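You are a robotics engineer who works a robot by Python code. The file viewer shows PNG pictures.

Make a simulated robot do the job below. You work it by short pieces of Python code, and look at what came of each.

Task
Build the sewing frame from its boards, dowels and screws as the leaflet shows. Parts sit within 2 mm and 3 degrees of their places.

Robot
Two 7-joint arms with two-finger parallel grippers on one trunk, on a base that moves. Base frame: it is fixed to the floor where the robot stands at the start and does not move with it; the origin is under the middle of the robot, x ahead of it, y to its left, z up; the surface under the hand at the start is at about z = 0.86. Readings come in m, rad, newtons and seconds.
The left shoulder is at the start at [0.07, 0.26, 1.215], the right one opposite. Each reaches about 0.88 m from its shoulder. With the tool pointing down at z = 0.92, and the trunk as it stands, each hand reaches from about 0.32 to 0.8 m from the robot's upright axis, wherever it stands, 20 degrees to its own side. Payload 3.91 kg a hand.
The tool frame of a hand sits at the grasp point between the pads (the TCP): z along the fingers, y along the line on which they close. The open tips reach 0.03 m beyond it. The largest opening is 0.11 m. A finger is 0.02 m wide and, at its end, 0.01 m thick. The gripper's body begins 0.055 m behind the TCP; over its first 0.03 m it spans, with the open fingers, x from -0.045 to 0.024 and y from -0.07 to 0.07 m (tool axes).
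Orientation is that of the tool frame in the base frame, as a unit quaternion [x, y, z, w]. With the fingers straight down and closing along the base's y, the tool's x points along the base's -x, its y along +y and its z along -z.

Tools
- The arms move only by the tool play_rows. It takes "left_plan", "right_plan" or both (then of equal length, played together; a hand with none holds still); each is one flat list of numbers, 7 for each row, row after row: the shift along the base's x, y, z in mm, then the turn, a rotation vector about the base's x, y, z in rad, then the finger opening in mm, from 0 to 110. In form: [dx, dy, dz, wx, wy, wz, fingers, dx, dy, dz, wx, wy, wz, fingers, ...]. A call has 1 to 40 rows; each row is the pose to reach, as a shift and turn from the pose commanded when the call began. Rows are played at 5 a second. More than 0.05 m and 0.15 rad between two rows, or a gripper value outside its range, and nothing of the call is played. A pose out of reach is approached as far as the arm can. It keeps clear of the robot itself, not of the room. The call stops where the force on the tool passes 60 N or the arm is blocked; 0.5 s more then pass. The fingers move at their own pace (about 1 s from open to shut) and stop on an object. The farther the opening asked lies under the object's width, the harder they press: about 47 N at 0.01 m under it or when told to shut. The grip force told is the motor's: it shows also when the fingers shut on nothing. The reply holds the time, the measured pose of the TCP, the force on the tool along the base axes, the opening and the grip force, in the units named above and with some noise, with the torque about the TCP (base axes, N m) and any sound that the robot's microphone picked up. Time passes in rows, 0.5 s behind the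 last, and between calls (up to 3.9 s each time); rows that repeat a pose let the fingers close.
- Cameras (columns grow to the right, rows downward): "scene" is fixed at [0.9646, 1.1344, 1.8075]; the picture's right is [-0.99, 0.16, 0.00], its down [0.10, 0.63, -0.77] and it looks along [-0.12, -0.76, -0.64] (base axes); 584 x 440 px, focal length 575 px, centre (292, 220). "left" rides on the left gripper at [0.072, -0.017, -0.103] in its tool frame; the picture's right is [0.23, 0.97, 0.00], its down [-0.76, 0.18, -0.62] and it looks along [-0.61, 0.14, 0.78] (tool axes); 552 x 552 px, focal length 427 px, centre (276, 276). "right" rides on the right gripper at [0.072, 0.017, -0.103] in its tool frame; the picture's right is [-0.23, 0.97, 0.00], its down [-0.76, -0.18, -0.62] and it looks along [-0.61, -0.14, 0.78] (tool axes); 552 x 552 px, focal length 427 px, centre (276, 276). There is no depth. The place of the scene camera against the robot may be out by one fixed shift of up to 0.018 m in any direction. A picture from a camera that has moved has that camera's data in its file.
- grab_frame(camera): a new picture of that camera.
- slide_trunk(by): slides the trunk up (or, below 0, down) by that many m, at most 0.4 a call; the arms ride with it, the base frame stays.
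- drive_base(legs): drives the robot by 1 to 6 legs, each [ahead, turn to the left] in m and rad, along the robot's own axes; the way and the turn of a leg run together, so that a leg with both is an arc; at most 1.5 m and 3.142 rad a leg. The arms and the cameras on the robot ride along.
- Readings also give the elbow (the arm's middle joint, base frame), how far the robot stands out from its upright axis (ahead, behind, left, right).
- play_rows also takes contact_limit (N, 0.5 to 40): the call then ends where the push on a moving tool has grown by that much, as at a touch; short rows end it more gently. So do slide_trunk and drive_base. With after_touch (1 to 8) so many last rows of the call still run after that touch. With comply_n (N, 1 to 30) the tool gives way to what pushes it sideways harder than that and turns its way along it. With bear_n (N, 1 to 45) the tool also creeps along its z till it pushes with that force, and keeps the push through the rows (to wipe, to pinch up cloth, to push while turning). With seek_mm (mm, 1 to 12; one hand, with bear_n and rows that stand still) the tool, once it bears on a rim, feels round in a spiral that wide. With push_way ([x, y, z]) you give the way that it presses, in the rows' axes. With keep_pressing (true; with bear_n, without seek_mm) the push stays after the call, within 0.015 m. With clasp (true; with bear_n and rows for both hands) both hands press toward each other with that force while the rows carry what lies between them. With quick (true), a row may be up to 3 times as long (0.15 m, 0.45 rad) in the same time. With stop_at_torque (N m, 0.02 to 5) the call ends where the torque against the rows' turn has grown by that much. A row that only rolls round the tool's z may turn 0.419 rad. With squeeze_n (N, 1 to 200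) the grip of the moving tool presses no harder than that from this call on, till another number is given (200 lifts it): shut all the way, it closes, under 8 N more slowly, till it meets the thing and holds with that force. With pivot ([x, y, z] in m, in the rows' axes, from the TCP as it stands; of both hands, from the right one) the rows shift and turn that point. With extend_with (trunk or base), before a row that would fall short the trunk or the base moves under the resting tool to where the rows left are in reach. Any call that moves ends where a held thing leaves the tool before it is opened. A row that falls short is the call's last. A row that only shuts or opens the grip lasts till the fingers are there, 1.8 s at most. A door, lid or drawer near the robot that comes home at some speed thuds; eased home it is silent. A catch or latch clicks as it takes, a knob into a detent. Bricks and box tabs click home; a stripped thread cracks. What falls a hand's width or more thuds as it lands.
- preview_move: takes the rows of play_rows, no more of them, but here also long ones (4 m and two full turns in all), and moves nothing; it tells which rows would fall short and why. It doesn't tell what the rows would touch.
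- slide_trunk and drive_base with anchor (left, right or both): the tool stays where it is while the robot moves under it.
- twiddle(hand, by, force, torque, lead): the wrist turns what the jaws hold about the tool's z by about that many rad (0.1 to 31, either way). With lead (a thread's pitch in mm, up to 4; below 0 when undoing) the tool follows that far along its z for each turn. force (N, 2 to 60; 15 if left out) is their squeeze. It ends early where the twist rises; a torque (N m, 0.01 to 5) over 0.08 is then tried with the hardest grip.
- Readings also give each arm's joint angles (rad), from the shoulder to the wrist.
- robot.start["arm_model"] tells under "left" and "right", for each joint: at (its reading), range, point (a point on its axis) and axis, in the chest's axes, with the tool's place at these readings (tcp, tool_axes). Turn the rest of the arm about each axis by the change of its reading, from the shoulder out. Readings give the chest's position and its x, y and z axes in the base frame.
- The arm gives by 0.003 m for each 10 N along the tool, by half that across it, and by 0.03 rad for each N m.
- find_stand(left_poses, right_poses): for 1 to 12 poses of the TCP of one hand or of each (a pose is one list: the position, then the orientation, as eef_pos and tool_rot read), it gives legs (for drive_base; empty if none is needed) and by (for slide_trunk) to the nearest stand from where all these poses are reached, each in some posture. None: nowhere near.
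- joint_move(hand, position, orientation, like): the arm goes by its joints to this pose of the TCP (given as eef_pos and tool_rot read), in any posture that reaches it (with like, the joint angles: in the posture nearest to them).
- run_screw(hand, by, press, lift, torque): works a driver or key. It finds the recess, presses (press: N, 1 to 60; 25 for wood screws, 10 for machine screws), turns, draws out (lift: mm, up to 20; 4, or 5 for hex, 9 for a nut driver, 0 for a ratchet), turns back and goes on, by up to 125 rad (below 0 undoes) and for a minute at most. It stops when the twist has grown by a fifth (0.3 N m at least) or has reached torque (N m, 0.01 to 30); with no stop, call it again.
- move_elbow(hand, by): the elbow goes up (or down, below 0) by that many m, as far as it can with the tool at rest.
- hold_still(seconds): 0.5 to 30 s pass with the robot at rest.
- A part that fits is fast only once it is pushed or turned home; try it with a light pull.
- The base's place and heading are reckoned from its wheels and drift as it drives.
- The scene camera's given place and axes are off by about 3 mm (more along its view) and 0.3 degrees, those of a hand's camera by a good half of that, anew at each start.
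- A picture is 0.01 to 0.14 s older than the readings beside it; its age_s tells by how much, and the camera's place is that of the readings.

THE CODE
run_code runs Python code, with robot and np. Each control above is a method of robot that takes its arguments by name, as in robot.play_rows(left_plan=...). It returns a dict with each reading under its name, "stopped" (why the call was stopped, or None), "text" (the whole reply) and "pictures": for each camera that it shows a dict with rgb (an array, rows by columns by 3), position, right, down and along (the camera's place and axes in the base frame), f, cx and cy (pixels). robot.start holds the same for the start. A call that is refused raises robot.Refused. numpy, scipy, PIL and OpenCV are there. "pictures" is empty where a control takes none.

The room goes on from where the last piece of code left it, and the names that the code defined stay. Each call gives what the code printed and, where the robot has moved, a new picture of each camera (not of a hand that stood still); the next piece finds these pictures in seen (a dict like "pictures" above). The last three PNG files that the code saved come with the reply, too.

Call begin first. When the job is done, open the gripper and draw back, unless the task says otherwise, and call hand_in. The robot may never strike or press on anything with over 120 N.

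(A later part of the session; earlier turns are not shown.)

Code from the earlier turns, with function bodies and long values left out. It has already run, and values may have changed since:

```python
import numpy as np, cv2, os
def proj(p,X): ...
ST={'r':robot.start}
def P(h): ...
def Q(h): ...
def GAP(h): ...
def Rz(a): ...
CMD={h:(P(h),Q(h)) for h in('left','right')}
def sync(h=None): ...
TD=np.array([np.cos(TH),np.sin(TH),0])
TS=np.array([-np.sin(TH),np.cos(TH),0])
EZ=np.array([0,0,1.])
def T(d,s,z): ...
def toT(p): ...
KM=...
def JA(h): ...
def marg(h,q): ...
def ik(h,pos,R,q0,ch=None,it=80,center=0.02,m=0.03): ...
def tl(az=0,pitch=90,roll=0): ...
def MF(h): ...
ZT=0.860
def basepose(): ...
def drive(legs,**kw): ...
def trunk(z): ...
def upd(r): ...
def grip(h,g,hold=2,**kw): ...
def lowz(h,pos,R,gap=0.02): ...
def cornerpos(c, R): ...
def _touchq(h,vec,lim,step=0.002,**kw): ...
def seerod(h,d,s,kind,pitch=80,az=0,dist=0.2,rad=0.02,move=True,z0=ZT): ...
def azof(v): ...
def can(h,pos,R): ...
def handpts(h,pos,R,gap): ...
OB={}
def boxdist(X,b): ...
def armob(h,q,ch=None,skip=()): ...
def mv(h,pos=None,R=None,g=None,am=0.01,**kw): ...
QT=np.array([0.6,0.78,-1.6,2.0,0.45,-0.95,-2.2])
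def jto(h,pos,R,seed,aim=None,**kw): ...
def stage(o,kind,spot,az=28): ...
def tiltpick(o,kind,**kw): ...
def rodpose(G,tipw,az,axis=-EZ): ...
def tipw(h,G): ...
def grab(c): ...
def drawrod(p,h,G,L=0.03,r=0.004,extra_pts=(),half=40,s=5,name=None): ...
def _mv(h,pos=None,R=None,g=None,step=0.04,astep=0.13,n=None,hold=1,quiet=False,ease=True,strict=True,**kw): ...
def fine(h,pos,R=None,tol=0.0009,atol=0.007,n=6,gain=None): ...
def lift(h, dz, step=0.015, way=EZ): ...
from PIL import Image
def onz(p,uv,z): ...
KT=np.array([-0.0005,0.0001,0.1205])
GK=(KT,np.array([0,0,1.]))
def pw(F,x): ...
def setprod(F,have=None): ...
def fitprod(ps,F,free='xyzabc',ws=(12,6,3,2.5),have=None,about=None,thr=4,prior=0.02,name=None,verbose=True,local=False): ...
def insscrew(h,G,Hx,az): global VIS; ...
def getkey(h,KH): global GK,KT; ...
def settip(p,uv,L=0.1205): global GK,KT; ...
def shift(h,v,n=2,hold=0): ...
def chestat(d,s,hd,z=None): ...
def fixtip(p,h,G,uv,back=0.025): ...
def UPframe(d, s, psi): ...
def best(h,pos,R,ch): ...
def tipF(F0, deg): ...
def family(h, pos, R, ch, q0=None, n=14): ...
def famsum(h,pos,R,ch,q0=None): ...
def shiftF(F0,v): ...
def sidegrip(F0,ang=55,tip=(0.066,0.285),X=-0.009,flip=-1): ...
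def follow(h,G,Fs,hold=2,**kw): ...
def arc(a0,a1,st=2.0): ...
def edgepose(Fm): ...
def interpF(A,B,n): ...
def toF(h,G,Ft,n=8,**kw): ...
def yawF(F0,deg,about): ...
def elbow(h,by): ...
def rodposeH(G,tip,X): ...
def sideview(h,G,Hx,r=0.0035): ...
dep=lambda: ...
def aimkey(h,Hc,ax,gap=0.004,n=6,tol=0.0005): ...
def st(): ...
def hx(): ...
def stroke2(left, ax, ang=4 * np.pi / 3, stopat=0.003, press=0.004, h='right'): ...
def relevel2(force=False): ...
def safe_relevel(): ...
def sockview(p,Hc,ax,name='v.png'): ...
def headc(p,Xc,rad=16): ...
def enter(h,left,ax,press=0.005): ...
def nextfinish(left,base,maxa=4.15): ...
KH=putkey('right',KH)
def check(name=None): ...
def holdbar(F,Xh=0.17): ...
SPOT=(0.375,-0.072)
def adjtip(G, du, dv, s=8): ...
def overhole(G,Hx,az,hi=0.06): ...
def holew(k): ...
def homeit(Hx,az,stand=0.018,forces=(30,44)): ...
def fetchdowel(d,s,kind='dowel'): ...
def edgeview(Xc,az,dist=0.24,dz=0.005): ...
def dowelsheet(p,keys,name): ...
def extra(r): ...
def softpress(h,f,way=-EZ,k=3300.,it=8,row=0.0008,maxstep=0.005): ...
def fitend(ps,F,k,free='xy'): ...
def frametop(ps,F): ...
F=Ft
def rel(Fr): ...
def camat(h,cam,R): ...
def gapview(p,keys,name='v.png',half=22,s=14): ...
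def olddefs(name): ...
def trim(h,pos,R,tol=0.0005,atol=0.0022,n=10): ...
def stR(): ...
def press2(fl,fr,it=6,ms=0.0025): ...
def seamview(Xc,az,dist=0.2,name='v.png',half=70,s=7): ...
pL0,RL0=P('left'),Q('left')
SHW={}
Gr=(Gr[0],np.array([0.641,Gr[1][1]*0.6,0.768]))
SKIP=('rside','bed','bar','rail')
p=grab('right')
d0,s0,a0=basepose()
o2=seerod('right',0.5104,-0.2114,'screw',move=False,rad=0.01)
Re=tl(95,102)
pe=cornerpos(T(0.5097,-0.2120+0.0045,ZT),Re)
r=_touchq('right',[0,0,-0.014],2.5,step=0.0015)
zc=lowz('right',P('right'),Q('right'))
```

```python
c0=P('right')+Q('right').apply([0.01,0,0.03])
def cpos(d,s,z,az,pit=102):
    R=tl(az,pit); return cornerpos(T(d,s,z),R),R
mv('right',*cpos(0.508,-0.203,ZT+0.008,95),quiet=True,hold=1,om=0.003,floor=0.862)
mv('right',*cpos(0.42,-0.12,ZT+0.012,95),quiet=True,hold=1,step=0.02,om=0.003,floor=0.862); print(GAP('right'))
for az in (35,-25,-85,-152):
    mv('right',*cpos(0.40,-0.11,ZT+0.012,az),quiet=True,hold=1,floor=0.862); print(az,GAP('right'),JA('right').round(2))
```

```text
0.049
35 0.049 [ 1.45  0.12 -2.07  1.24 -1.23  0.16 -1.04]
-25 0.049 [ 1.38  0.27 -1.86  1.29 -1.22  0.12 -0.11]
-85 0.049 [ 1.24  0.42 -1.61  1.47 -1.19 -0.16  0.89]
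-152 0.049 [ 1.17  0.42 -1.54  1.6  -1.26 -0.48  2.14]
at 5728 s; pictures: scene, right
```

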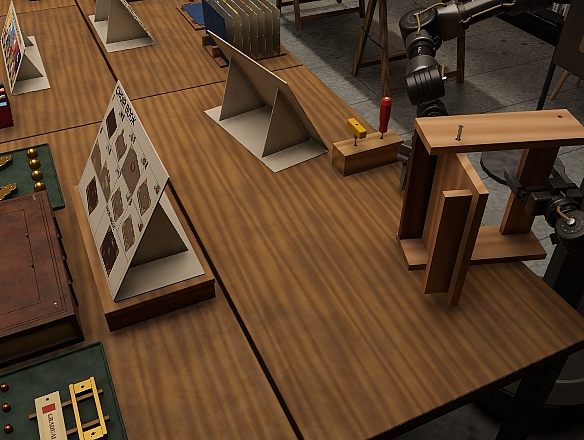

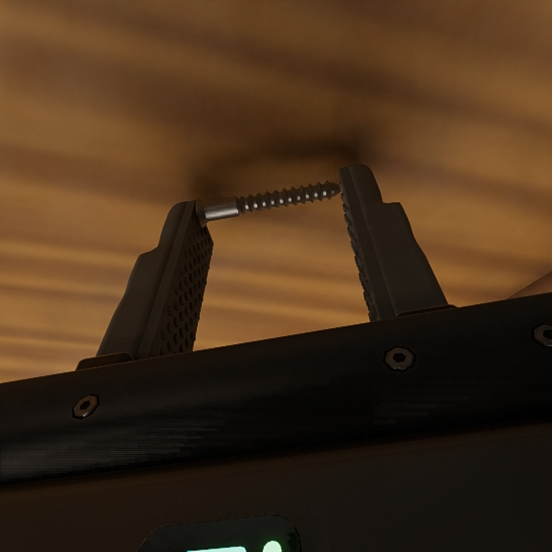

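```python
u=Rz(-152).apply([1,0,0])
pos,R=cpos(SPOT[0]+0.004*u[0],SPOT[1]+0.004*u[1],ZT+0.008,-152)
mv('right',pos,R,quiet=True,hold=2,floor=0.862,om=0.003)
_touchq('right',[0,0,-0.012],2.5,step=0.0015); zc=lowz('right',P('right'),Q('right')); print(zc); assert zc<ZT+0.003
grip('right',56,hold=2); grip('right',66,hold=1)
_mv('right',CMD['right'][0]+EZ*0.05,step=0.025,quiet=True)
mv('right',CMD['right'][0]+EZ*0.04-TS*0.03,quiet=True)
mv('right',CMD['right'][0],tl(-70,90),quiet=True)
o2=seerod('right',SPOT[0],SPOT[1],'screw',pitch=78,az=10,dist=0.22,rad=0.012); Image.fromarray(o2['vis']).save('v.png')
```

```text
0.8598735139477947
{'d': 0.3764, 's': -0.0721, 'a': 113.0, 'score': 25.9, 'z': 0.86, 'w': (4.0, 2.9, 48.2)}
at 5743 s; pictures: scene, right, v.png
```

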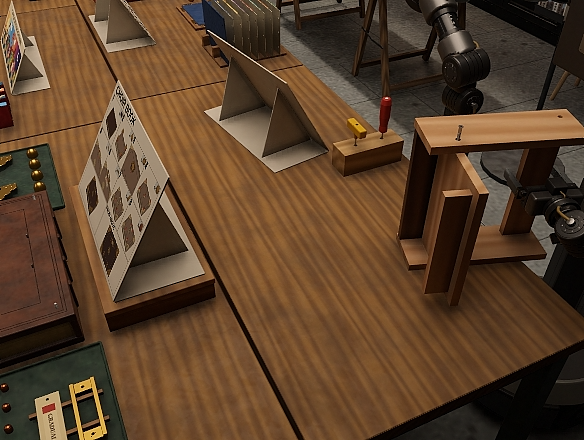

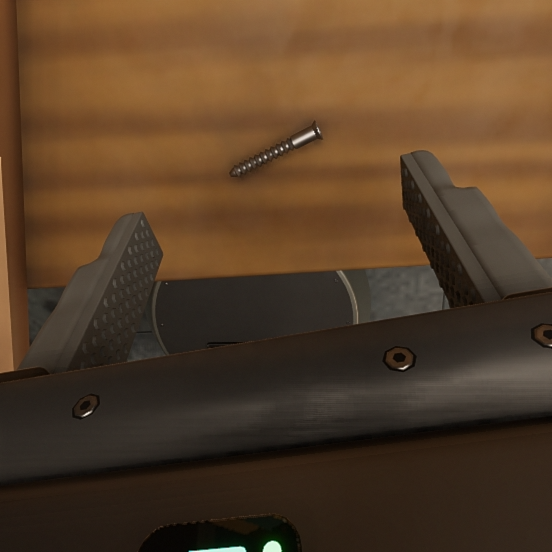

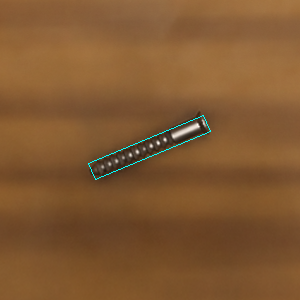

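```python
R=tl(o2['a'],40); pos=cornerpos(T(o2['d'],o2['s'],ZT)-Rz(o2['a']).apply(TD)*0.013,R); X_=handpts('right',pos,R,0.024)
print({k:round(float(boxdist(X_,b).min()),3) for k,b in OB.items() if boxdist(X_,b).min()<0.1})
q,e=ik('right',pos,R,QT,it=100,center=0.005); print(q.round(2),e,armob('right',q))
assert armob('right',q)[0]>0.012 and min(boxdist(X_,b).min() for b in OB.values())>0.01
Gr=tiltpick(o2,'screw')
p=grab('right'); drawrod(p,'right',Gr,r=0.0035,half=40,s=8,name='v.png')
```

```text
{'block': 0.044, 'red': 0.018, 'key': 0.0}
[ 1.26  0.46 -2.    1.18 -0.57  0.75 -2.64] 6.407369318415045e-12 (-0.028, 'red')
Traceback (most recent call last):
  File "code385", line 4, in <module>
    assert armob('right',q)[0]>0.012 and min(boxdist(X_,b).min() for b in OB.values())>0.01
           ^^^^^^^^^^^^^^^^^^^^^^^^^^^^^^^^^^^^^^^^^^^^^^^^^^^^^^^^^^^^^^^^^^^^^^^^^^^^^^^^
AssertionError
at 5743 s; pictures: none, as the robot has not moved
```

```python
print(SPOT)
for az in (113,118,123,128,135):
    R=tl(az,40); pos=cornerpos(T(o2['d'],o2['s'],ZT)-Rz(az).apply(TD)*0.013,R); X_=handpts('right',pos,R,0.024)
    print(az,{k:round(float(boxdist(X_,b).min()),3) for k,b in OB.items() if boxdist(X_,b).min()<0.1})
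    for z in (1.34,1.42):
        ch=chestat(d0,s0,a0,z); q,e=ik('right',pos,R,QT,ch=ch,it=100,center=0.005); print('   ',z,q.round(2),round(e,4),armob('right',q,ch))
        fs=family('right',pos,R,ch,None); sc=[(armob('right',q,ch)[0],round(marg('right',q),2),q.round(2).tolist()) for q in fs if marg('right',q)>0.1]; print('      ',max(sc) if sc else None)
```

```text
(0.375, -0.072)
113 {'block': 0.044, 'red': 0.018, 'key': 0.0}
    1.34 [ 1.26  0.45 -2.    1.17 -0.57  0.75 -2.64] 0.0 (-0.028, 'red')
       (-0.025, 0.18, [1.17, 0.45, -1.77, 1.11, -0.83, 0.69, -2.83])
    1.42 [ 1.12  0.31 -2.13  0.85 -0.4   0.9  -2.65] 0.0 (-0.021, 'red')
       (-0.02, 0.24, [1.1, 0.3, -2.05, 0.82, -0.53, 0.88, -2.76])
118 {'block': 0.045, 'red': 0.033, 'key': 0.0}
    1.34 [ 1.29  0.39 -2.08  1.1  -0.56  0.85 -2.69] 0.0 (-0.019, 'key')
       (-0.019, 0.31, [1.29, 0.39, -2.08, 1.09, -0.57, 0.85, -2.69])
    1.42 [ 1.13  0.24 -2.22  0.75 -0.37  1.01 -2.67] 0.0 (-0.019, 'key')
       (-0.019, 0.34, [1.13, 0.24, -2.23, 0.75, -0.36, 1.01, -2.66])
123 {'block': 0.048, 'red': 0.049, 'key': 0.0}
    1.34 [ 1.31  0.32 -2.17  1.02 -0.55  0.95 -2.73] 0.0 (-0.012, 'key')
       (-0.012, 0.28, [1.31, 0.32, -2.18, 1.02, -0.54, 0.95, -2.73])
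    1.42 [ 1.13  0.17 -2.33  0.65 -0.31  1.13 -2.67] 0.0 (-0.012, 'key')
       (-0.012, 0.24, [1.12, 0.16, -2.28, 0.61, -0.43, 1.13, -2.77])
128 {'block': 0.053, 'red': 0.065, 'key': 0.0}
    1.34 [ 1.33  0.26 -2.26  0.94 -0.52  1.05 -2.76] 0.0 (-0.004, 'key')
       (-0.004, 0.26, [1.33, 0.26, -2.28, 0.95, -0.49, 1.05, -2.74])
    1.42 [ 1.12  0.11 -2.44  0.53 -0.19  1.25 -2.61] 0.0 (-0.004, 'key')
       (-0.004, 0.17, [1.1, 0.09, -2.4, 0.48, -0.34, 1.26, -2.73])
135 {'block': 0.062, 'red': 0.083, 'key': 0.016}
    1.34 [ 1.35  0.17 -2.42  0.85 -0.4   1.19 -2.75] 0.0 (0.01, 'key')
       (0.01, 0.15, [1.35, 0.17, -2.42, 0.85, -0.4, 1.19, -2.75])
    1.42 [ 1.03 -0.01 -2.54  0.23 -0.18  1.48 -2.65] 0.0081 (0.011, 'key')
       None
at 5743 s; pictures: none, as the robot has not moved
```

```python
mv('right',T(0.376,-0.09,1.02),tl(60,90),g=22,quiet=True)
o2=stage(o2,'screw',SPOT,28); Image.fromarray(o2['vis']).save('v.png')
R=tl(o2['a'],40); pos=cornerpos(T(o2['d'],o2['s'],ZT)-Rz(o2['a']).apply(TD)*0.013,R); X_=handpts('right',pos,R,0.024)
print({k:round(float(boxdist(X_,b).min()),3) for k,b in OB.items() if boxdist(X_,b).min()<0.1})
q,e=ik('right',pos,R,QT,it=100,center=0.005); print(q.round(2),e,armob('right',q))
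```

```text
pick: err [-0.6 -0.1  0.7] tip z 0.8607 gap 0.0052 0.0052
place: gap 0.0052 tip z 0.8603
{'d': 0.3761, 's': -0.0739, 'a': 27.0, 'score': 27.9, 'z': 0.86, 'w': (3.6, 2.6, 50.6)}
{'block': 0.096}
[ 0.67  0.68 -1.59  1.98  0.26 -0.92 -2.14] 2.5641610033313568e-08 (0.107, 'block')
at 5768 s; pictures: scene, right, v.png
```

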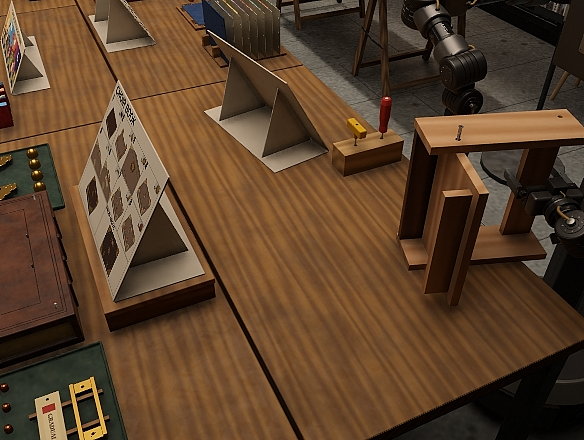

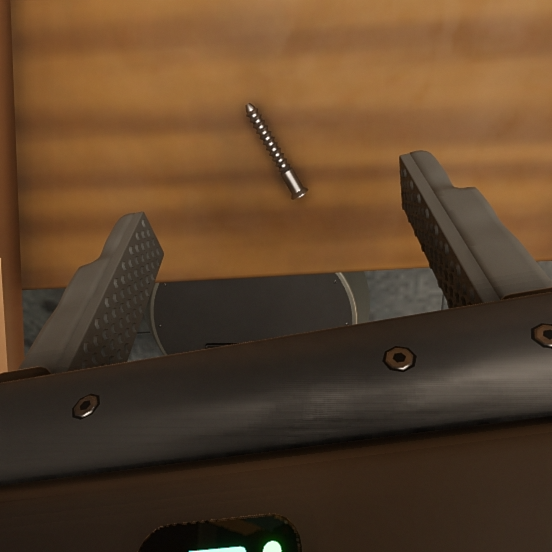

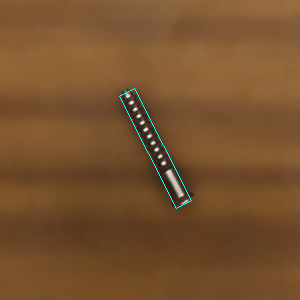

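```python
Gr=tiltpick(o2,'screw')
p=grab('right'); drawrod(p,'right',Gr,r=0.0035,half=40,s=8,name='v.png')
```

```text
lateral -0.6 tip z 0.8607 0.8608 gap 0.0056 tip [16.7  0.  57.2] [0.642 0.    0.767]
at 5787 s; pictures: scene, right, v.png
```

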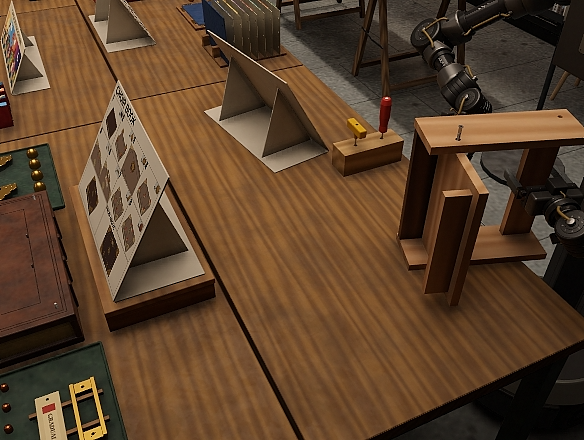

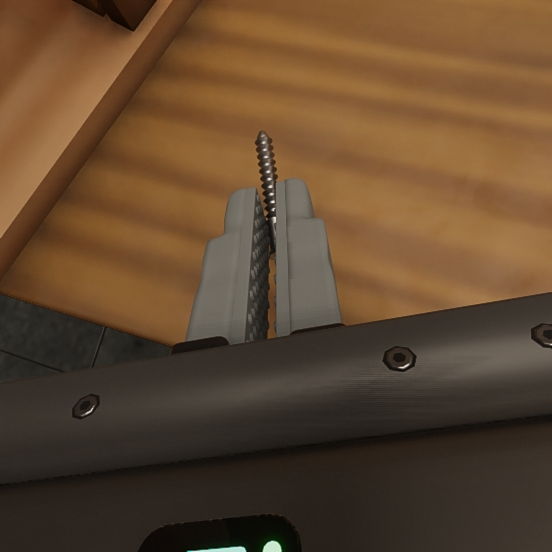

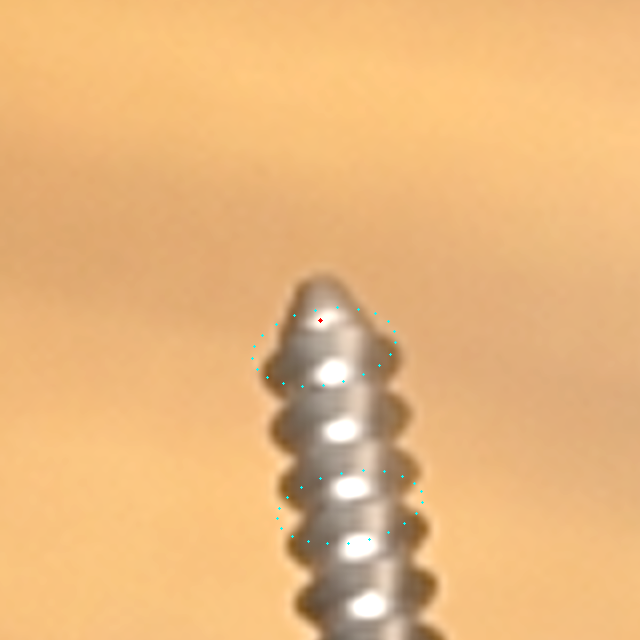

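```python
Gr=adjtip(Gr,1,-38)
mv('right',T(0.36,-0.12,1.02),quiet=True)
r=upd(robot.slide_trunk(by=0.078,anchor='left')); sync(); print(r['stopped'],ST['r']['chest position'],(toT(P('left')-pL0)*1000).round(1),MF('left'))
Hx=SHW['bar']; print(toT(Hx))
overhole(Gr,Hx,-70)
pI,RI=rodpose(Gr,Hx,-70)
mv('right',pI+EZ*0.008,RI,step=0.025,floor=0.86,hold=3,quiet=True,om=0.003,skip=SKIP)
p=grab('right'); t=p['tool'][0]+p['tool'][1].apply(Gr[0]); print(toT(t-Hx)*1000)
im=drawrod(p,'right',Gr,r=0.0035,extra_pts=[Hx,np.r_[t[:2],Hx[2]]],half=40,s=10,name='a.png')
```

```text
tip [16.7  0.  57.2] -> [18.   0.3 58.7]
None [-0.1288, 0.0004, 1.4101] [ 1.2  1.6 -0.5] [ 0.1 -0.7 -0.4]
[0.2463 0.1304 1.196 ]
[ 1.81  0.34 -1.5   2.12 -0.85  0.28  1.63]
[-0.5341  0.0522  8.3279]
at 5800 s; pictures: scene, right, a.png
```

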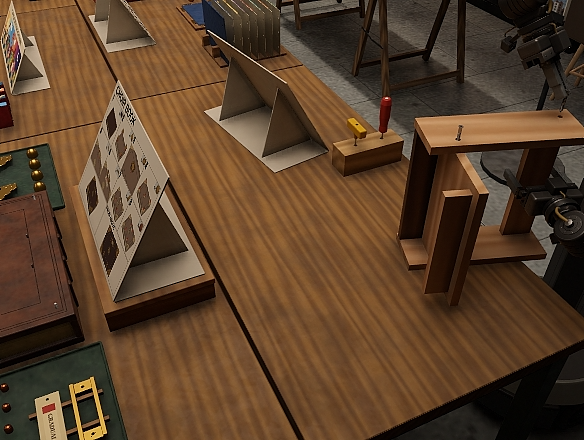

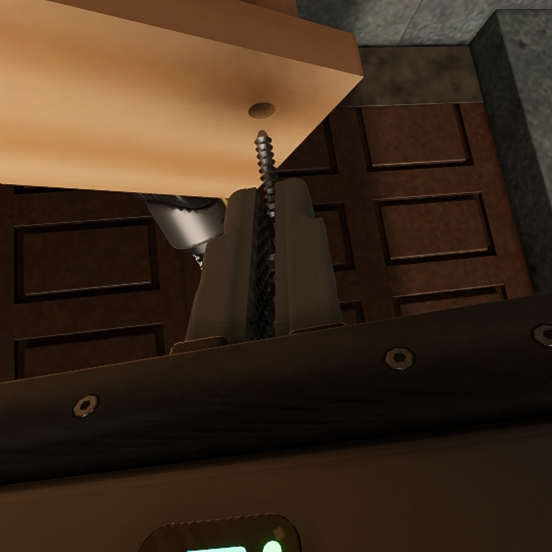

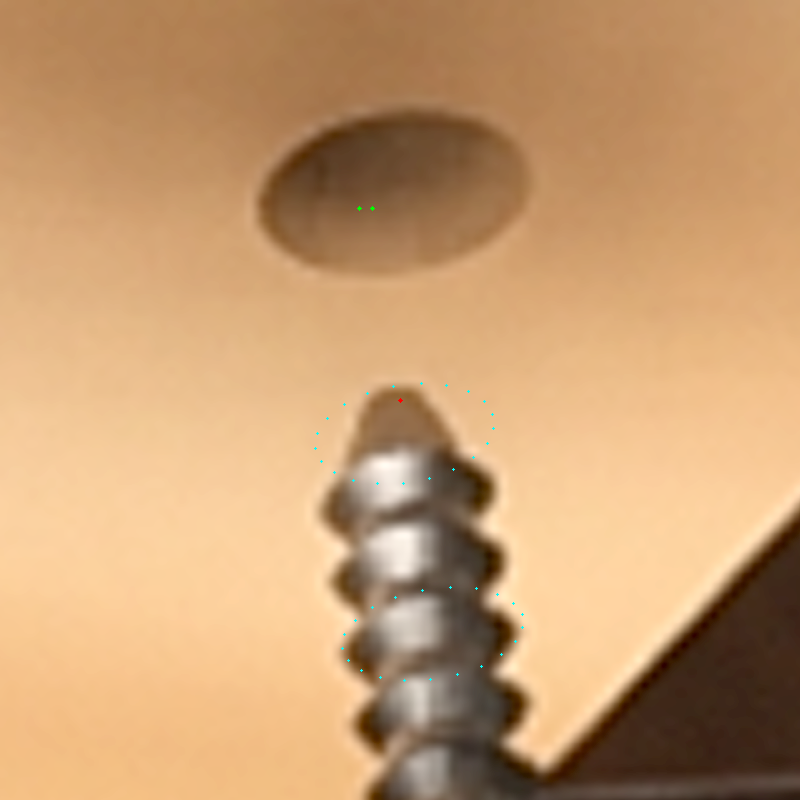

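```python
u0=proj(p,t)-40
Hm=onz(p,u0+np.array([395,193])/10,1.196); print((toT(Hm-Hx)*1000).round(1))
dv=Hx-p['position']; dv[2]=0; dv/=np.linalg.norm(dv); e=Hm-Hx; ea=dv*(e@dv); Hc=Hx+(e-ea)+0.5*ea; print((toT(Hc-Hx)*1000).round(1))
d=insscrew('right',Gr,Hc,-70); print(d,MF('right'),MF('left'))
```

```text
[-1.3 -1.   0. ]
[-1.3 -0.6  0. ]
[(np.float64(4.9), -0.6), (np.float64(6.6), -0.0), (np.float64(18.7), 2.1), (np.float64(22.5), 6.1)] [ -1.6   1.8 -22.5]
0.02256443211099124 [-1.76  3.4   5.45] [0.37 0.04 0.17]
at 5814 s; pictures: scene, right, left, v.png
```

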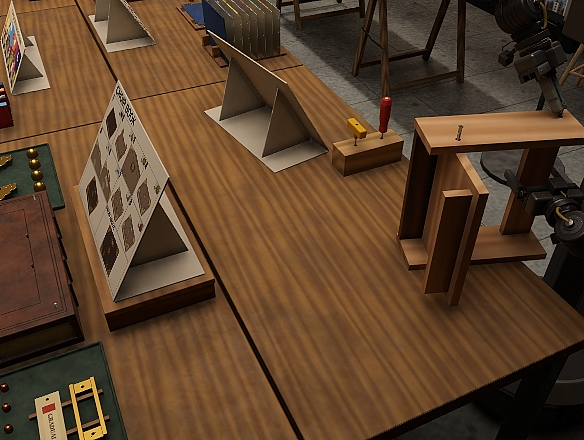

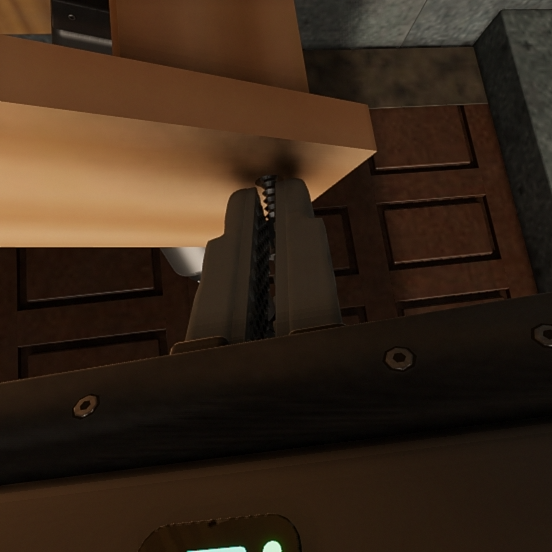

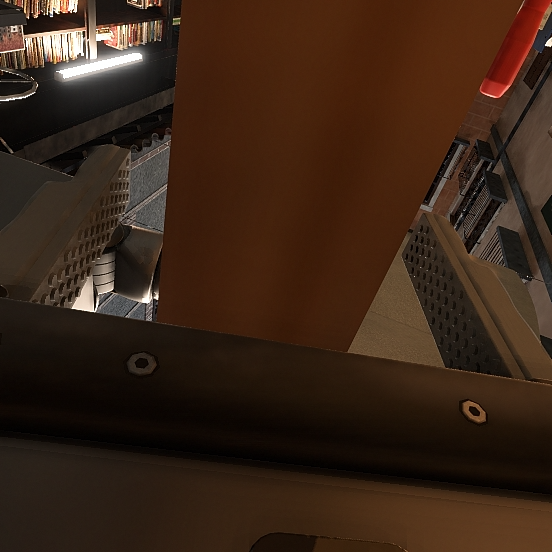

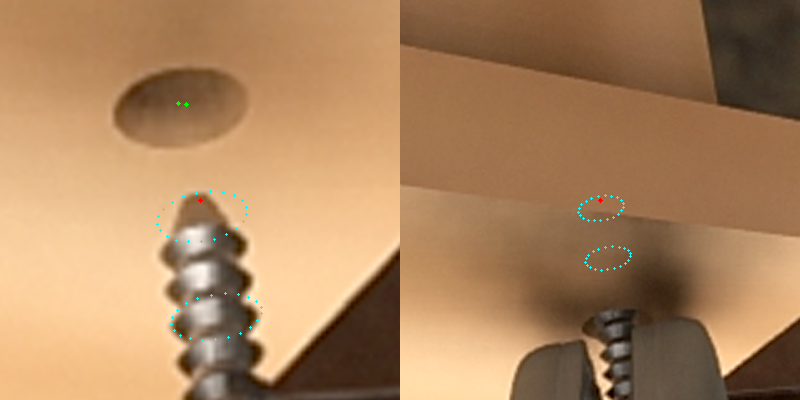

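```python
tb=tipw('right',Gr); SHW['bar']=np.r_[0.5*(tb[:2]+Hc[:2]),1.196]; print(toT(SHW['bar']))
shift('right',EZ*0.0007,hold=1)
for g in (12,24): grip('right',g,hold=2)
lift('right',0.05,step=0.012)
OB['s2']=(SHW['bar']+EZ*0.015,Rz(0),np.array([0.012,0.012,0.03]))
print(KM['right']['lo'].round(2),KM['right']['hi'].round(2),KT)
for (d,s,hd) in [(d0,s0,a0),(d0,s0,0.3),(d0,s0,0.45),(d0+0.04,s0,0.4),(d0,s0,0.6)]:
    ch=chestat(d,s,hd,1.42); print(round(d,3),round(s,3),hd)
    for k in('bed','bar'):
        print('  ',k,famsum('right',SHW[k]+EZ*0.155,tl(0,90),ch))
    R=tl(azof(F[1].apply([0,1,0]))-180,0,180); pb=pw(F,(0.17,0.04,0.285)); q,e=ik('left',pb,R,JA('left'),ch=ch,it=100,center=0.005); print('   left',q.round(2),round(e,4),round(marg('left',q),2),armob('left',q,ch))
```

```text
[0.2441 0.1307 1.196 ]
[-1.15 -0.4  -2.57  0.03 -1.47 -2.01 -3.  ] [2.97 2.57 2.57 2.51 1.47 2.01 3.  ] [-0.0007  0.0008  0.1205]
-0.122 0.033 -0.009016692563109718
   bed none
   bar best 0.19 [ 2.29 -0.21 -1.69  1.71 -1.16  0.65  0.45] elbow z 1.66 ok z 1.64..1.72
   left [ 0.95  0.74 -1.82  1.61 -0.03  0.91  0.74] 0.0 0.75 (0.125, 'rside')
-0.122 0.033 0.3
   bed best 0.20 [ 2.17 -0.02 -2.23  1.1  -1.26  0.83 -0.22] elbow z 1.62 ok z 1.62..1.64
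   bar best 0.46 [ 2.43  0.06 -1.92  2.04 -0.89  0.64  0.79] elbow z 1.70 ok z 1.64..1.76
   left [ 1.06  0.34 -1.89  1.3  -0.14  1.09  0.77] 0.0 0.68 (0.114, 'rside')
-0.122 0.033 0.45
   bed best 0.17 [ 2.31  0.18 -2.39  1.42 -1.03  0.8   0.04] elbow z 1.66 ok z 1.63..1.66
   bar best 0.33 [ 2.45  0.2  -1.93  2.18 -0.92  0.61  0.91] elbow z 1.70 ok z 1.64..1.76
   left [ 1.08  0.13 -1.94  1.11 -0.16  1.21  0.78] 0.0 0.53 (0.105, 'rside')
-0.082 0.033 0.4
   bed best 0.25 [ 2.33  0.15 -2.32  1.53 -1.    0.77  0.15] elbow z 1.66 ok z 1.64..1.68
   bar best 0.31 [ 2.45  0.12 -1.84  2.21 -0.89  0.61  1.01] elbow z 1.71 ok z 1.64..1.77
   left [ 1.06  0.28 -1.91  1.35 -0.19  1.06  0.73] 0.0 0.65 (0.115, 'rside')
-0.122 0.033 0.6
   bed best 0.15 [ 2.38  0.4  -2.42  1.61 -1.08  0.71  0.1 ] elbow z 1.66 ok z 1.63..1.66
   bar best 0.20 [ 2.71  0.21 -2.3   2.32 -0.55  0.59  1.03] elbow z 1.75 ok z 1.64..1.76
   left [ 1.08 -0.1  -2.01  0.87 -0.15  1.36  0.81] 0.0 0.3 (0.093, 'rside')
at 5819 s; pictures: scene, right, left
```

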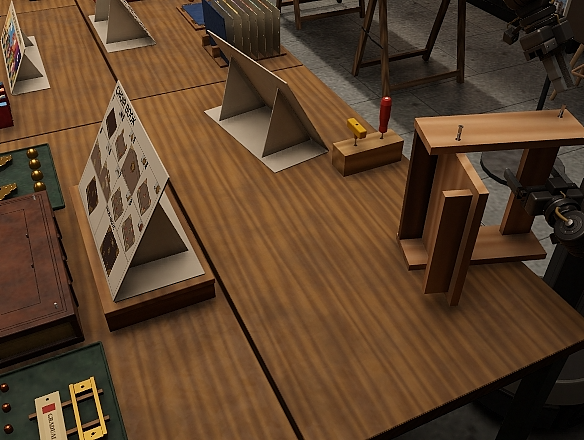

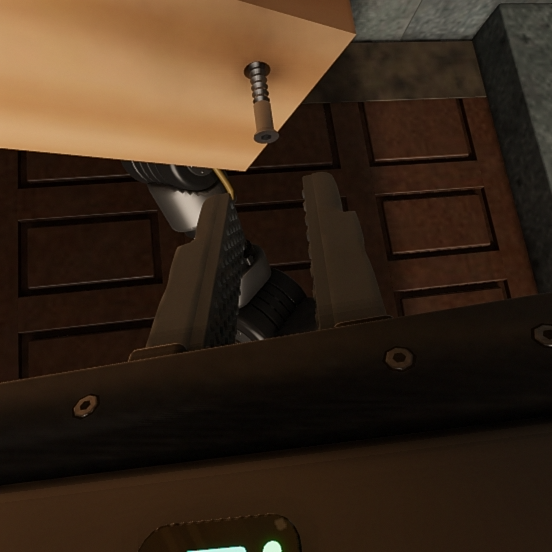

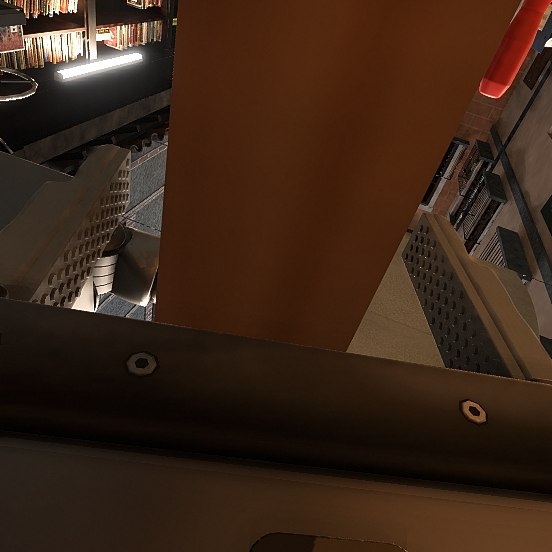

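```python
mv('left',CMD['left'][0]-CMD['left'][1].apply([0,0,0.12]),quiet=True,hold=1)
mv('right',CMD['right'][0]+EZ*0.02-TS*0.10,quiet=True)
jto('right',T(0.40,-0.20,1.25),tl(-5,85),[1.83,0.34,-2.05,1.66,-1.1,0.22,-0.3])
print(toT(P('left')),toT(KH))
trunk(1.33)
print(toT(P('left')),toT(P('right')))
KH=getkey('right',KH)
```

```text
[0.3002 0.2519 1.0478] [ 0.4776 -0.2979  0.93  ]
[0.2999 0.2522 0.9648] [ 0.4008 -0.1997  1.1669]
box c [ 0.4788 -0.2987  0.9903] x [0.9999 0.0133 0.0059] dims [21.4 74.  17. ] n 111 med 0.19 inl 0.94
hole [ 0.4776 -0.2973  0.93  ] lean [ 0.    -0.005  1.   ] [-0.007  0.052  0.999]
gap 0.0754 [-0.32 -0.42  0.3 ]
at 5848 s; pictures: scene, right, left, k.png, v.png
```

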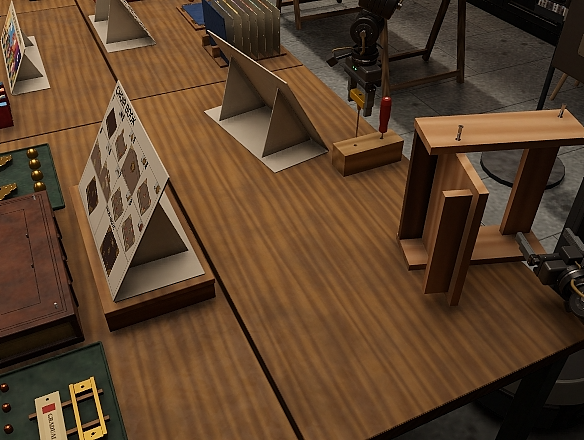

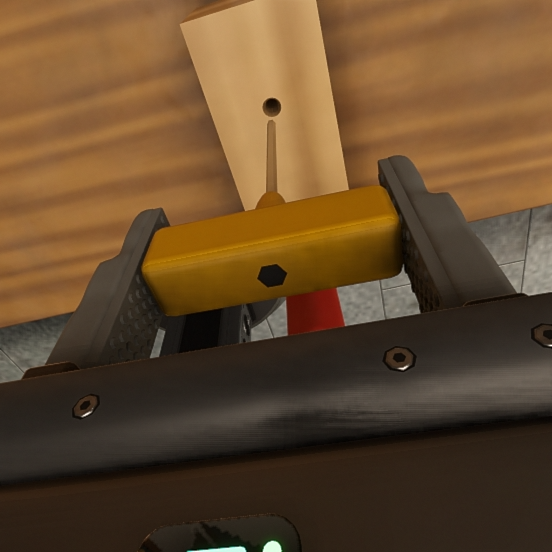

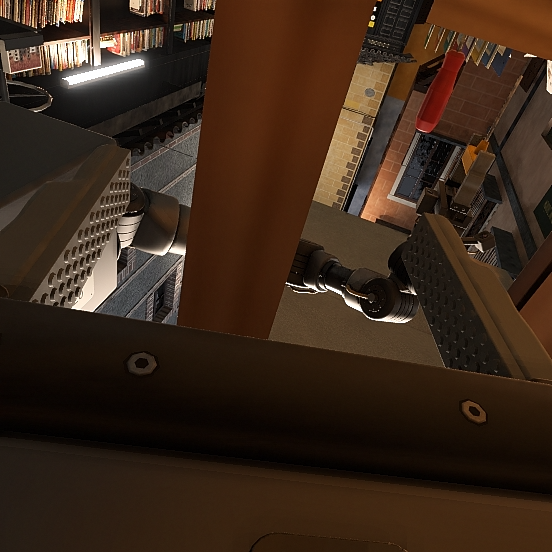

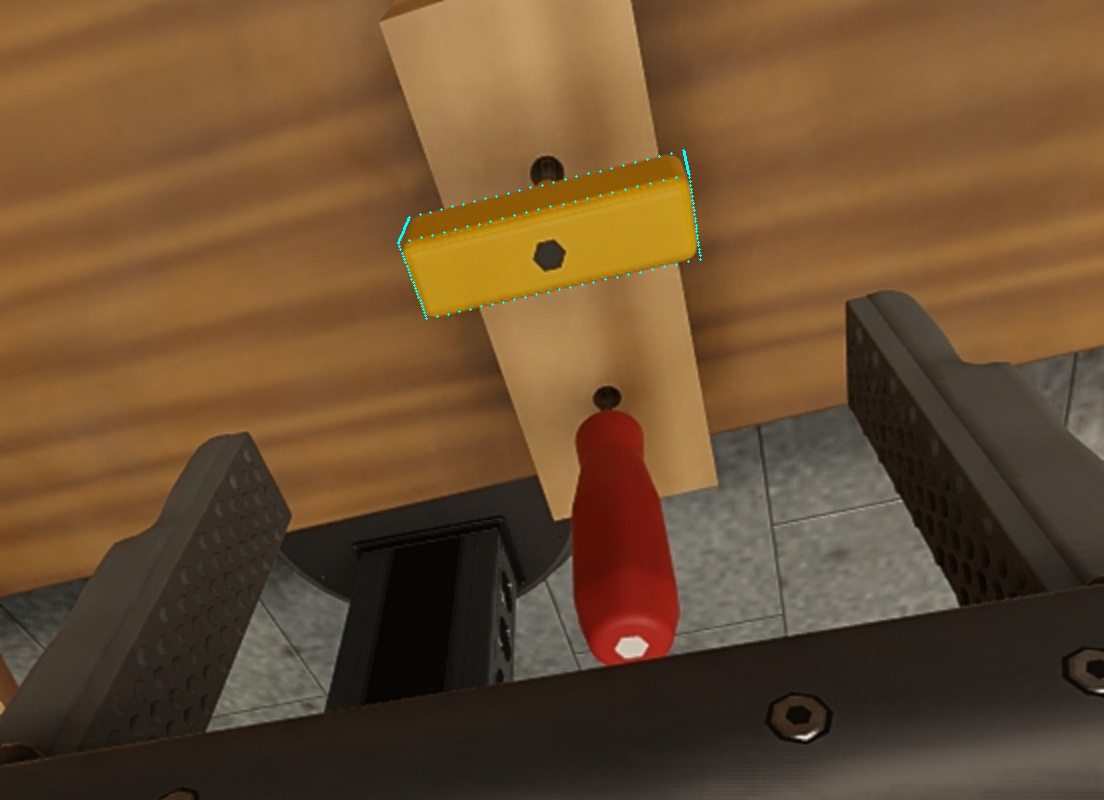

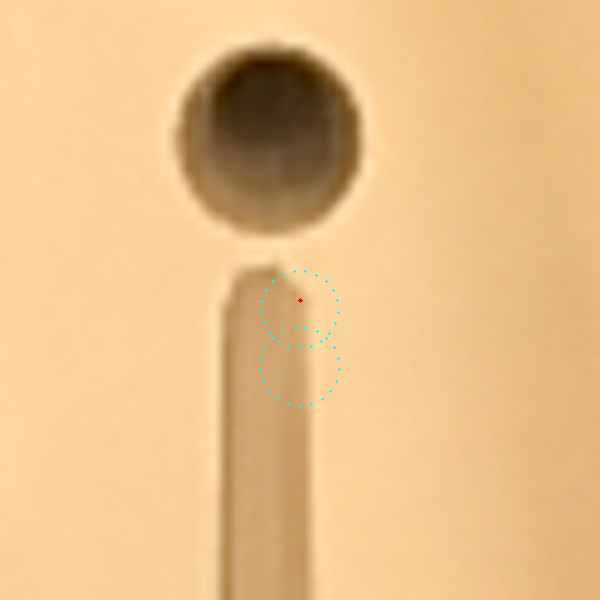

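```python
pk=grab('right'); u0=proj(pk,pk['tool'][0]+pk['tool'][1].apply(KT))-30
settip(pk,u0+np.array([266,299])/10)
mv('right',T(0.42,-0.24,1.20),tl(0,90),quiet=True)
trunk(1.42)
mv('right',T(0.36,-0.22,1.40),tl(0,90),quiet=True); print(JA('right').round(2))
print([ (k,ST['r'][k]) for k in ST['r'] if 'stand' in k or 'axis' in k])
```

```text
KT [ -0.2  -0.9 120.5]
[ 2.48  0.49 -2.18  1.84 -1.26  0.73 -0.36]
[('stands out', [0.588, 0.284, 0.606, 0.495])]
at 5854 s; pictures: scene, right, left
```

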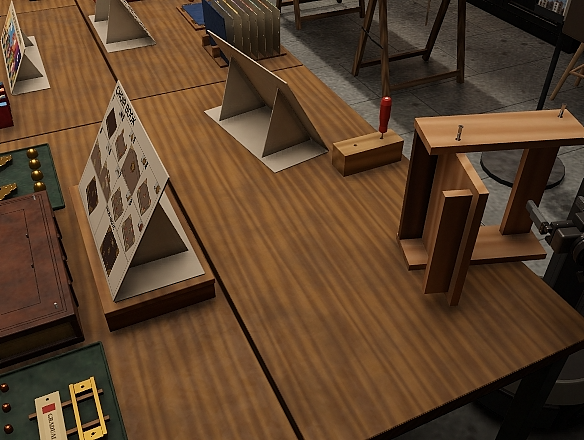

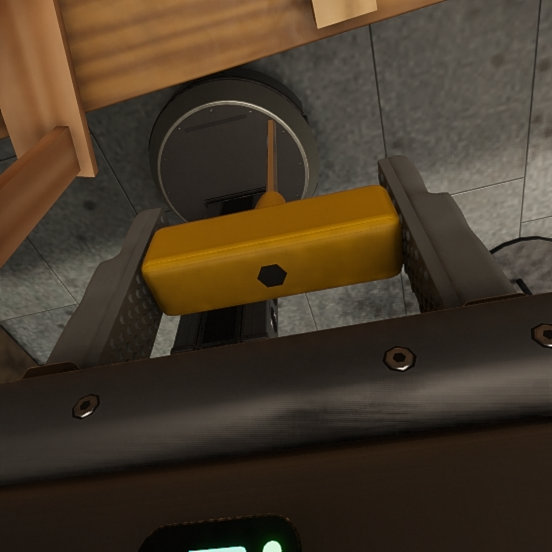

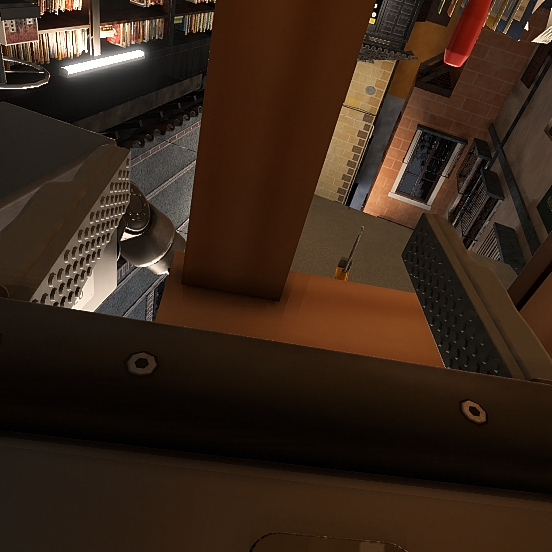

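```python
drive([(0.025,0),(0,0.33)]); print(basepose(),toT(P('right')),toT(P('left')))
R=tl(0,90)
mv('right',T(0.36,0.02,1.42),tl(-30,90),quiet=True,hold=3); print(JA('right').round(2)); r1=grab('right')
mv('right',T(0.36,0.05,1.40),tl(-90,95),quiet=True,hold=3); print(JA('right').round(2)); r2=grab('right'); l1=grab('left')
F2=fitprod([r1,r2,l1],F,'xyc',ws=(16,10,6,3,2.5),name='k.png')
```

```text
(np.float64(-0.09882729556187404), np.float64(0.034219375387724335), np.float64(0.34098330743689026)) [ 0.4432 -0.0444  1.3999] [0.2271 0.3818 1.0528]
[ 2.5   0.39 -1.96  1.98 -1.23  0.78  0.85]
[ 2.39  0.42 -1.84  2.   -1.22  0.67  1.97]
fit {'x': -3.1, 'y': 2.7, 'c': 0.1} n 599 med 0.26 inl 0.90
at 5863 s; pictures: scene, right, left, k.png
```

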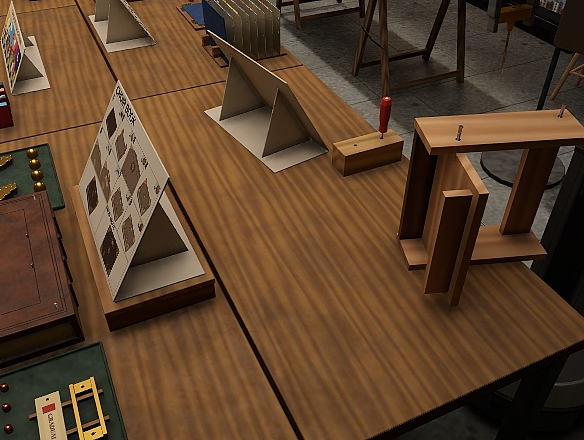

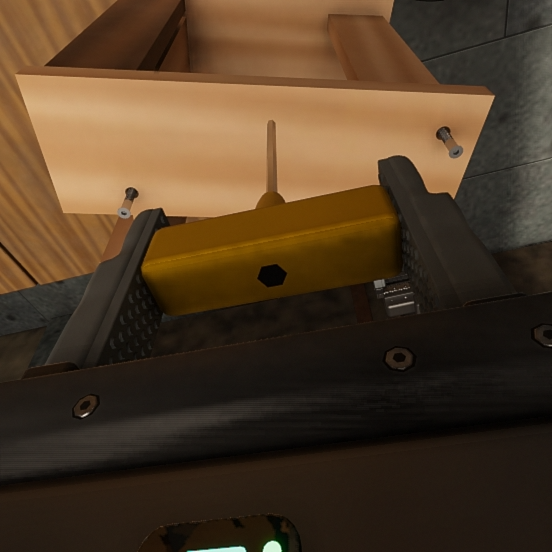

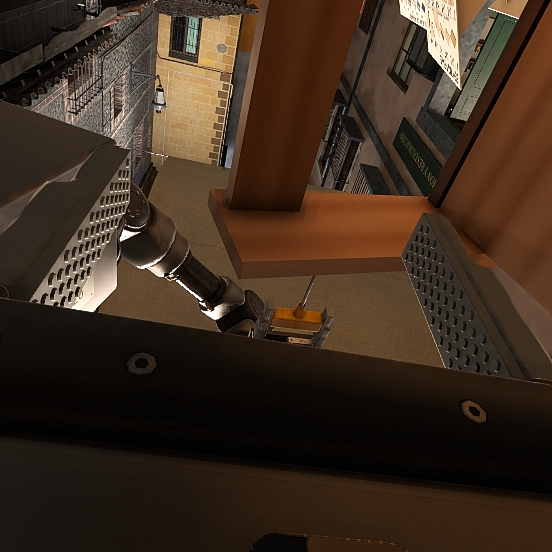

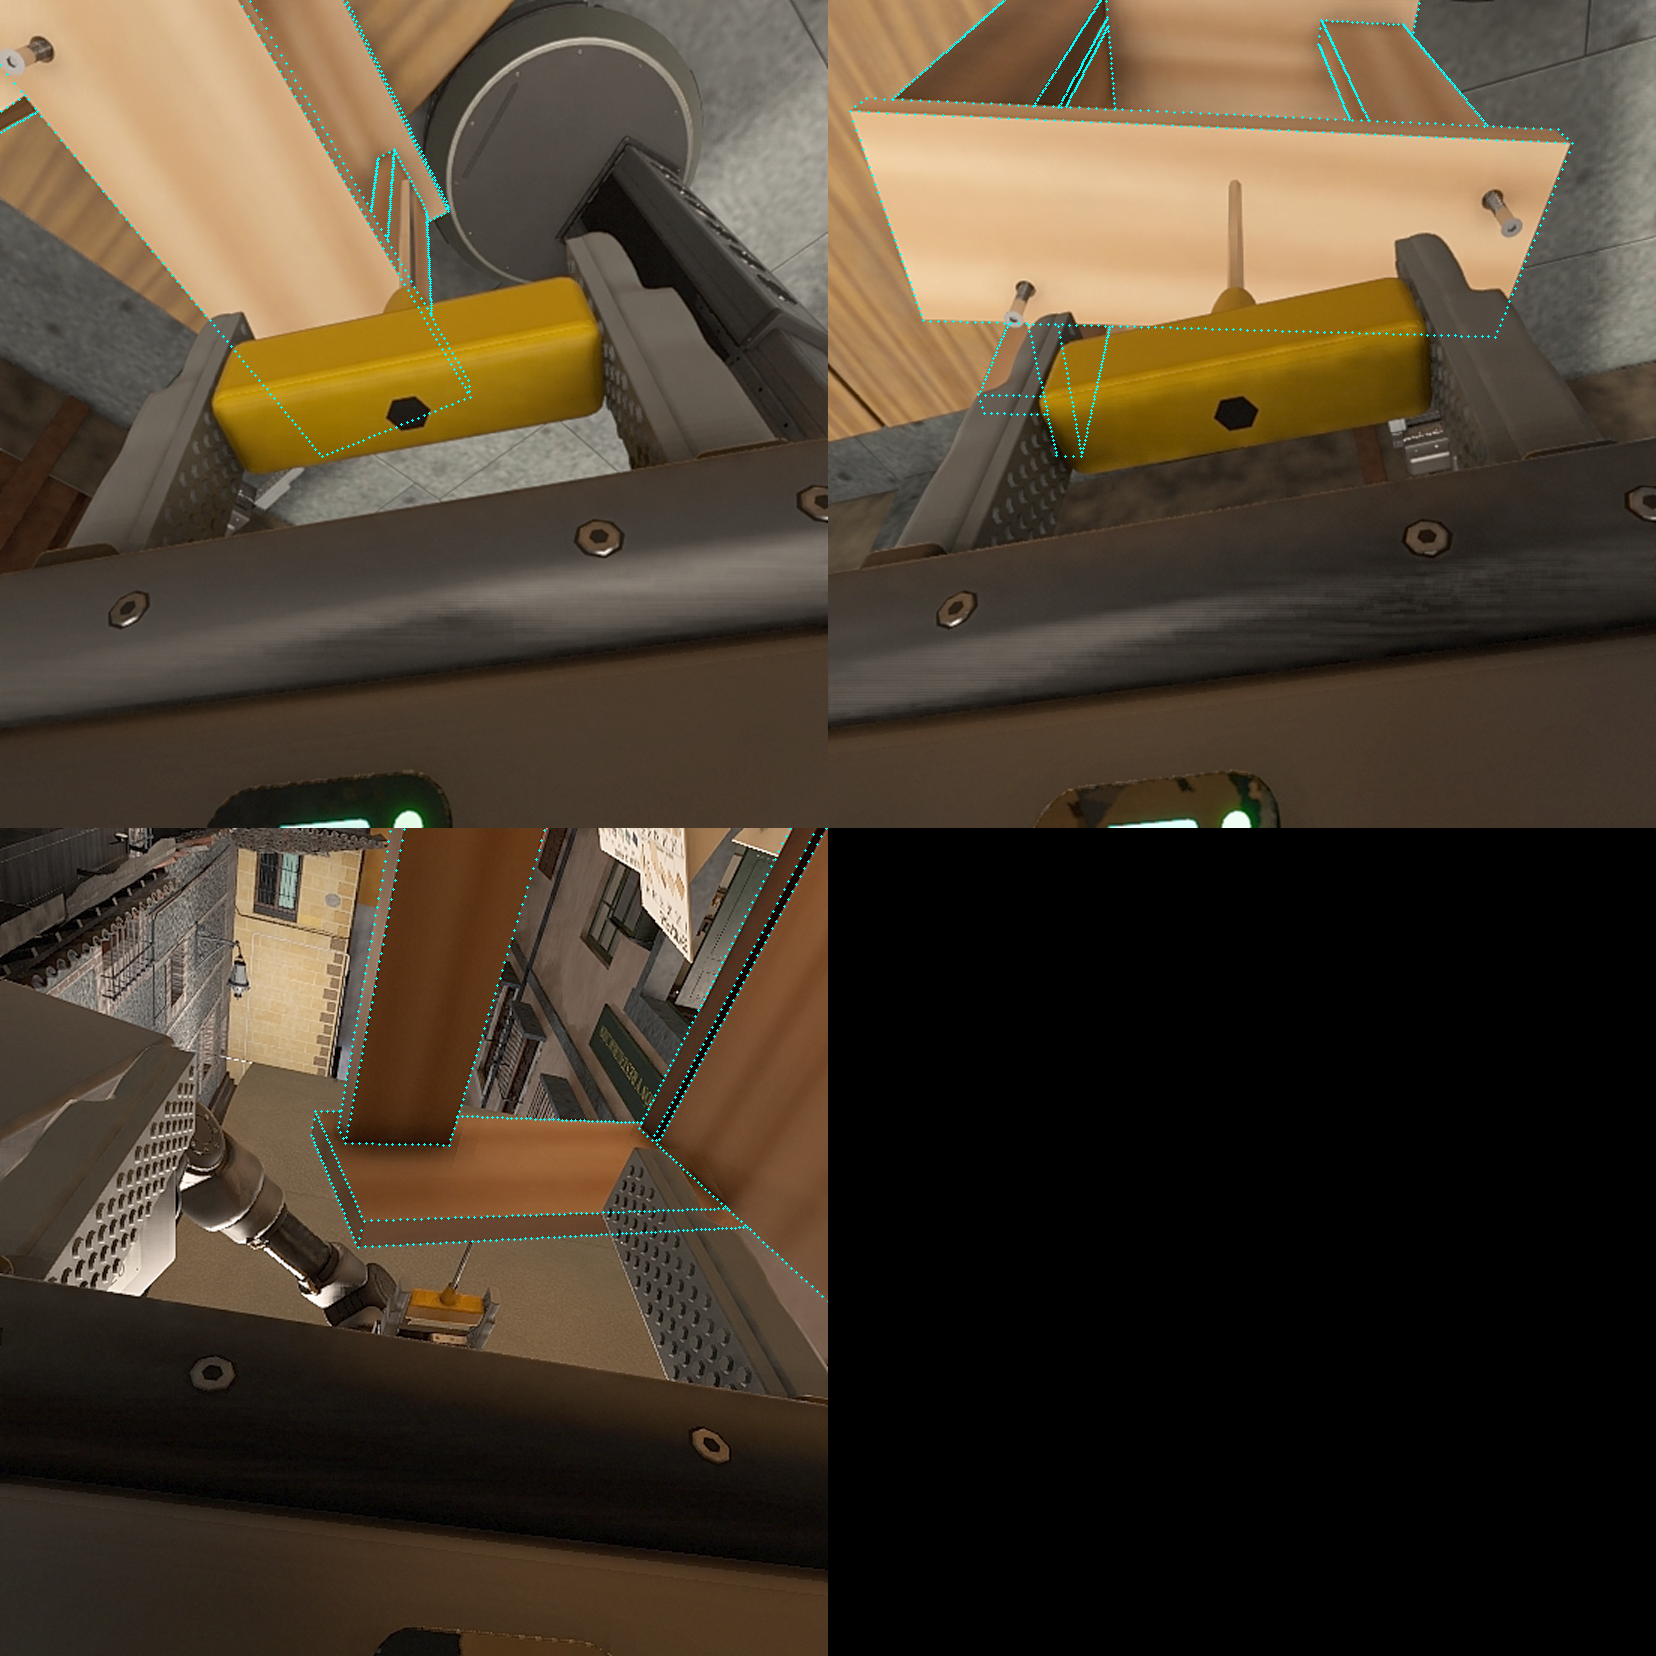

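```python
def moveF(F2):
    global F
    for k in SHW: SHW[k]=pw(F2,F[1].inv().apply(SHW[k]-F[0]))
    F=F2; setprod(F)
    for k,n in(('bed','s1'),('bar','s2')):
        if n in OB: OB[n]=(SHW[k]+EZ*0.015,Rz(0),np.array([0.012,0.012,0.03]))
moveF(F2)
holdbar(F); pL0,RL0=P('left'),Q('left')
Hx=SHW['bed']; ax=EZ
R=tl(60,90)
print(can('right',Hx+EZ*0.05-R.apply(KT),R))
mv('right',np.r_[(Hx-R.apply(KT))[:2],1.385],R,quiet=True,hold=3); print(JA('right').round(2))
mv('right',Hx+EZ*0.038-R.apply(KT),R,quiet=True,hold=3); print(JA('right').round(2))
p=grab('right'); Hm=sockview(p,Hx+EZ*0.029,ax); print((toT(Hm-Hx)*1000).round(1)); drawrod(p,'right',GK,r=0.002,half=30,s=12,extra_pts=[Hm,Hx],name='a.png')
```

```text
(True, 'every row is in reach')
[ 1.12  0.42 -2.    1.17 -0.02  1.34  0.82]
fit {'x': 0.8, 'y': 0.7} n 64 med 0.10 inl 0.98
[ 1.5 -0.2  0.6]
left holds 0.0697 [-0.4  0.   1.6] [-0.57 -0.17  0.22]
(True, 'every row is in reach')
[ 2.32  0.02 -2.3   1.28 -1.13  0.9  -1.1 ]
[ 2.26  0.05 -2.27  1.32 -1.1   0.83 -1.05]
[ 0.5  0.2 29. ]
at 5884 s; pictures: scene, right, left, k.png, v.png, a.png
```

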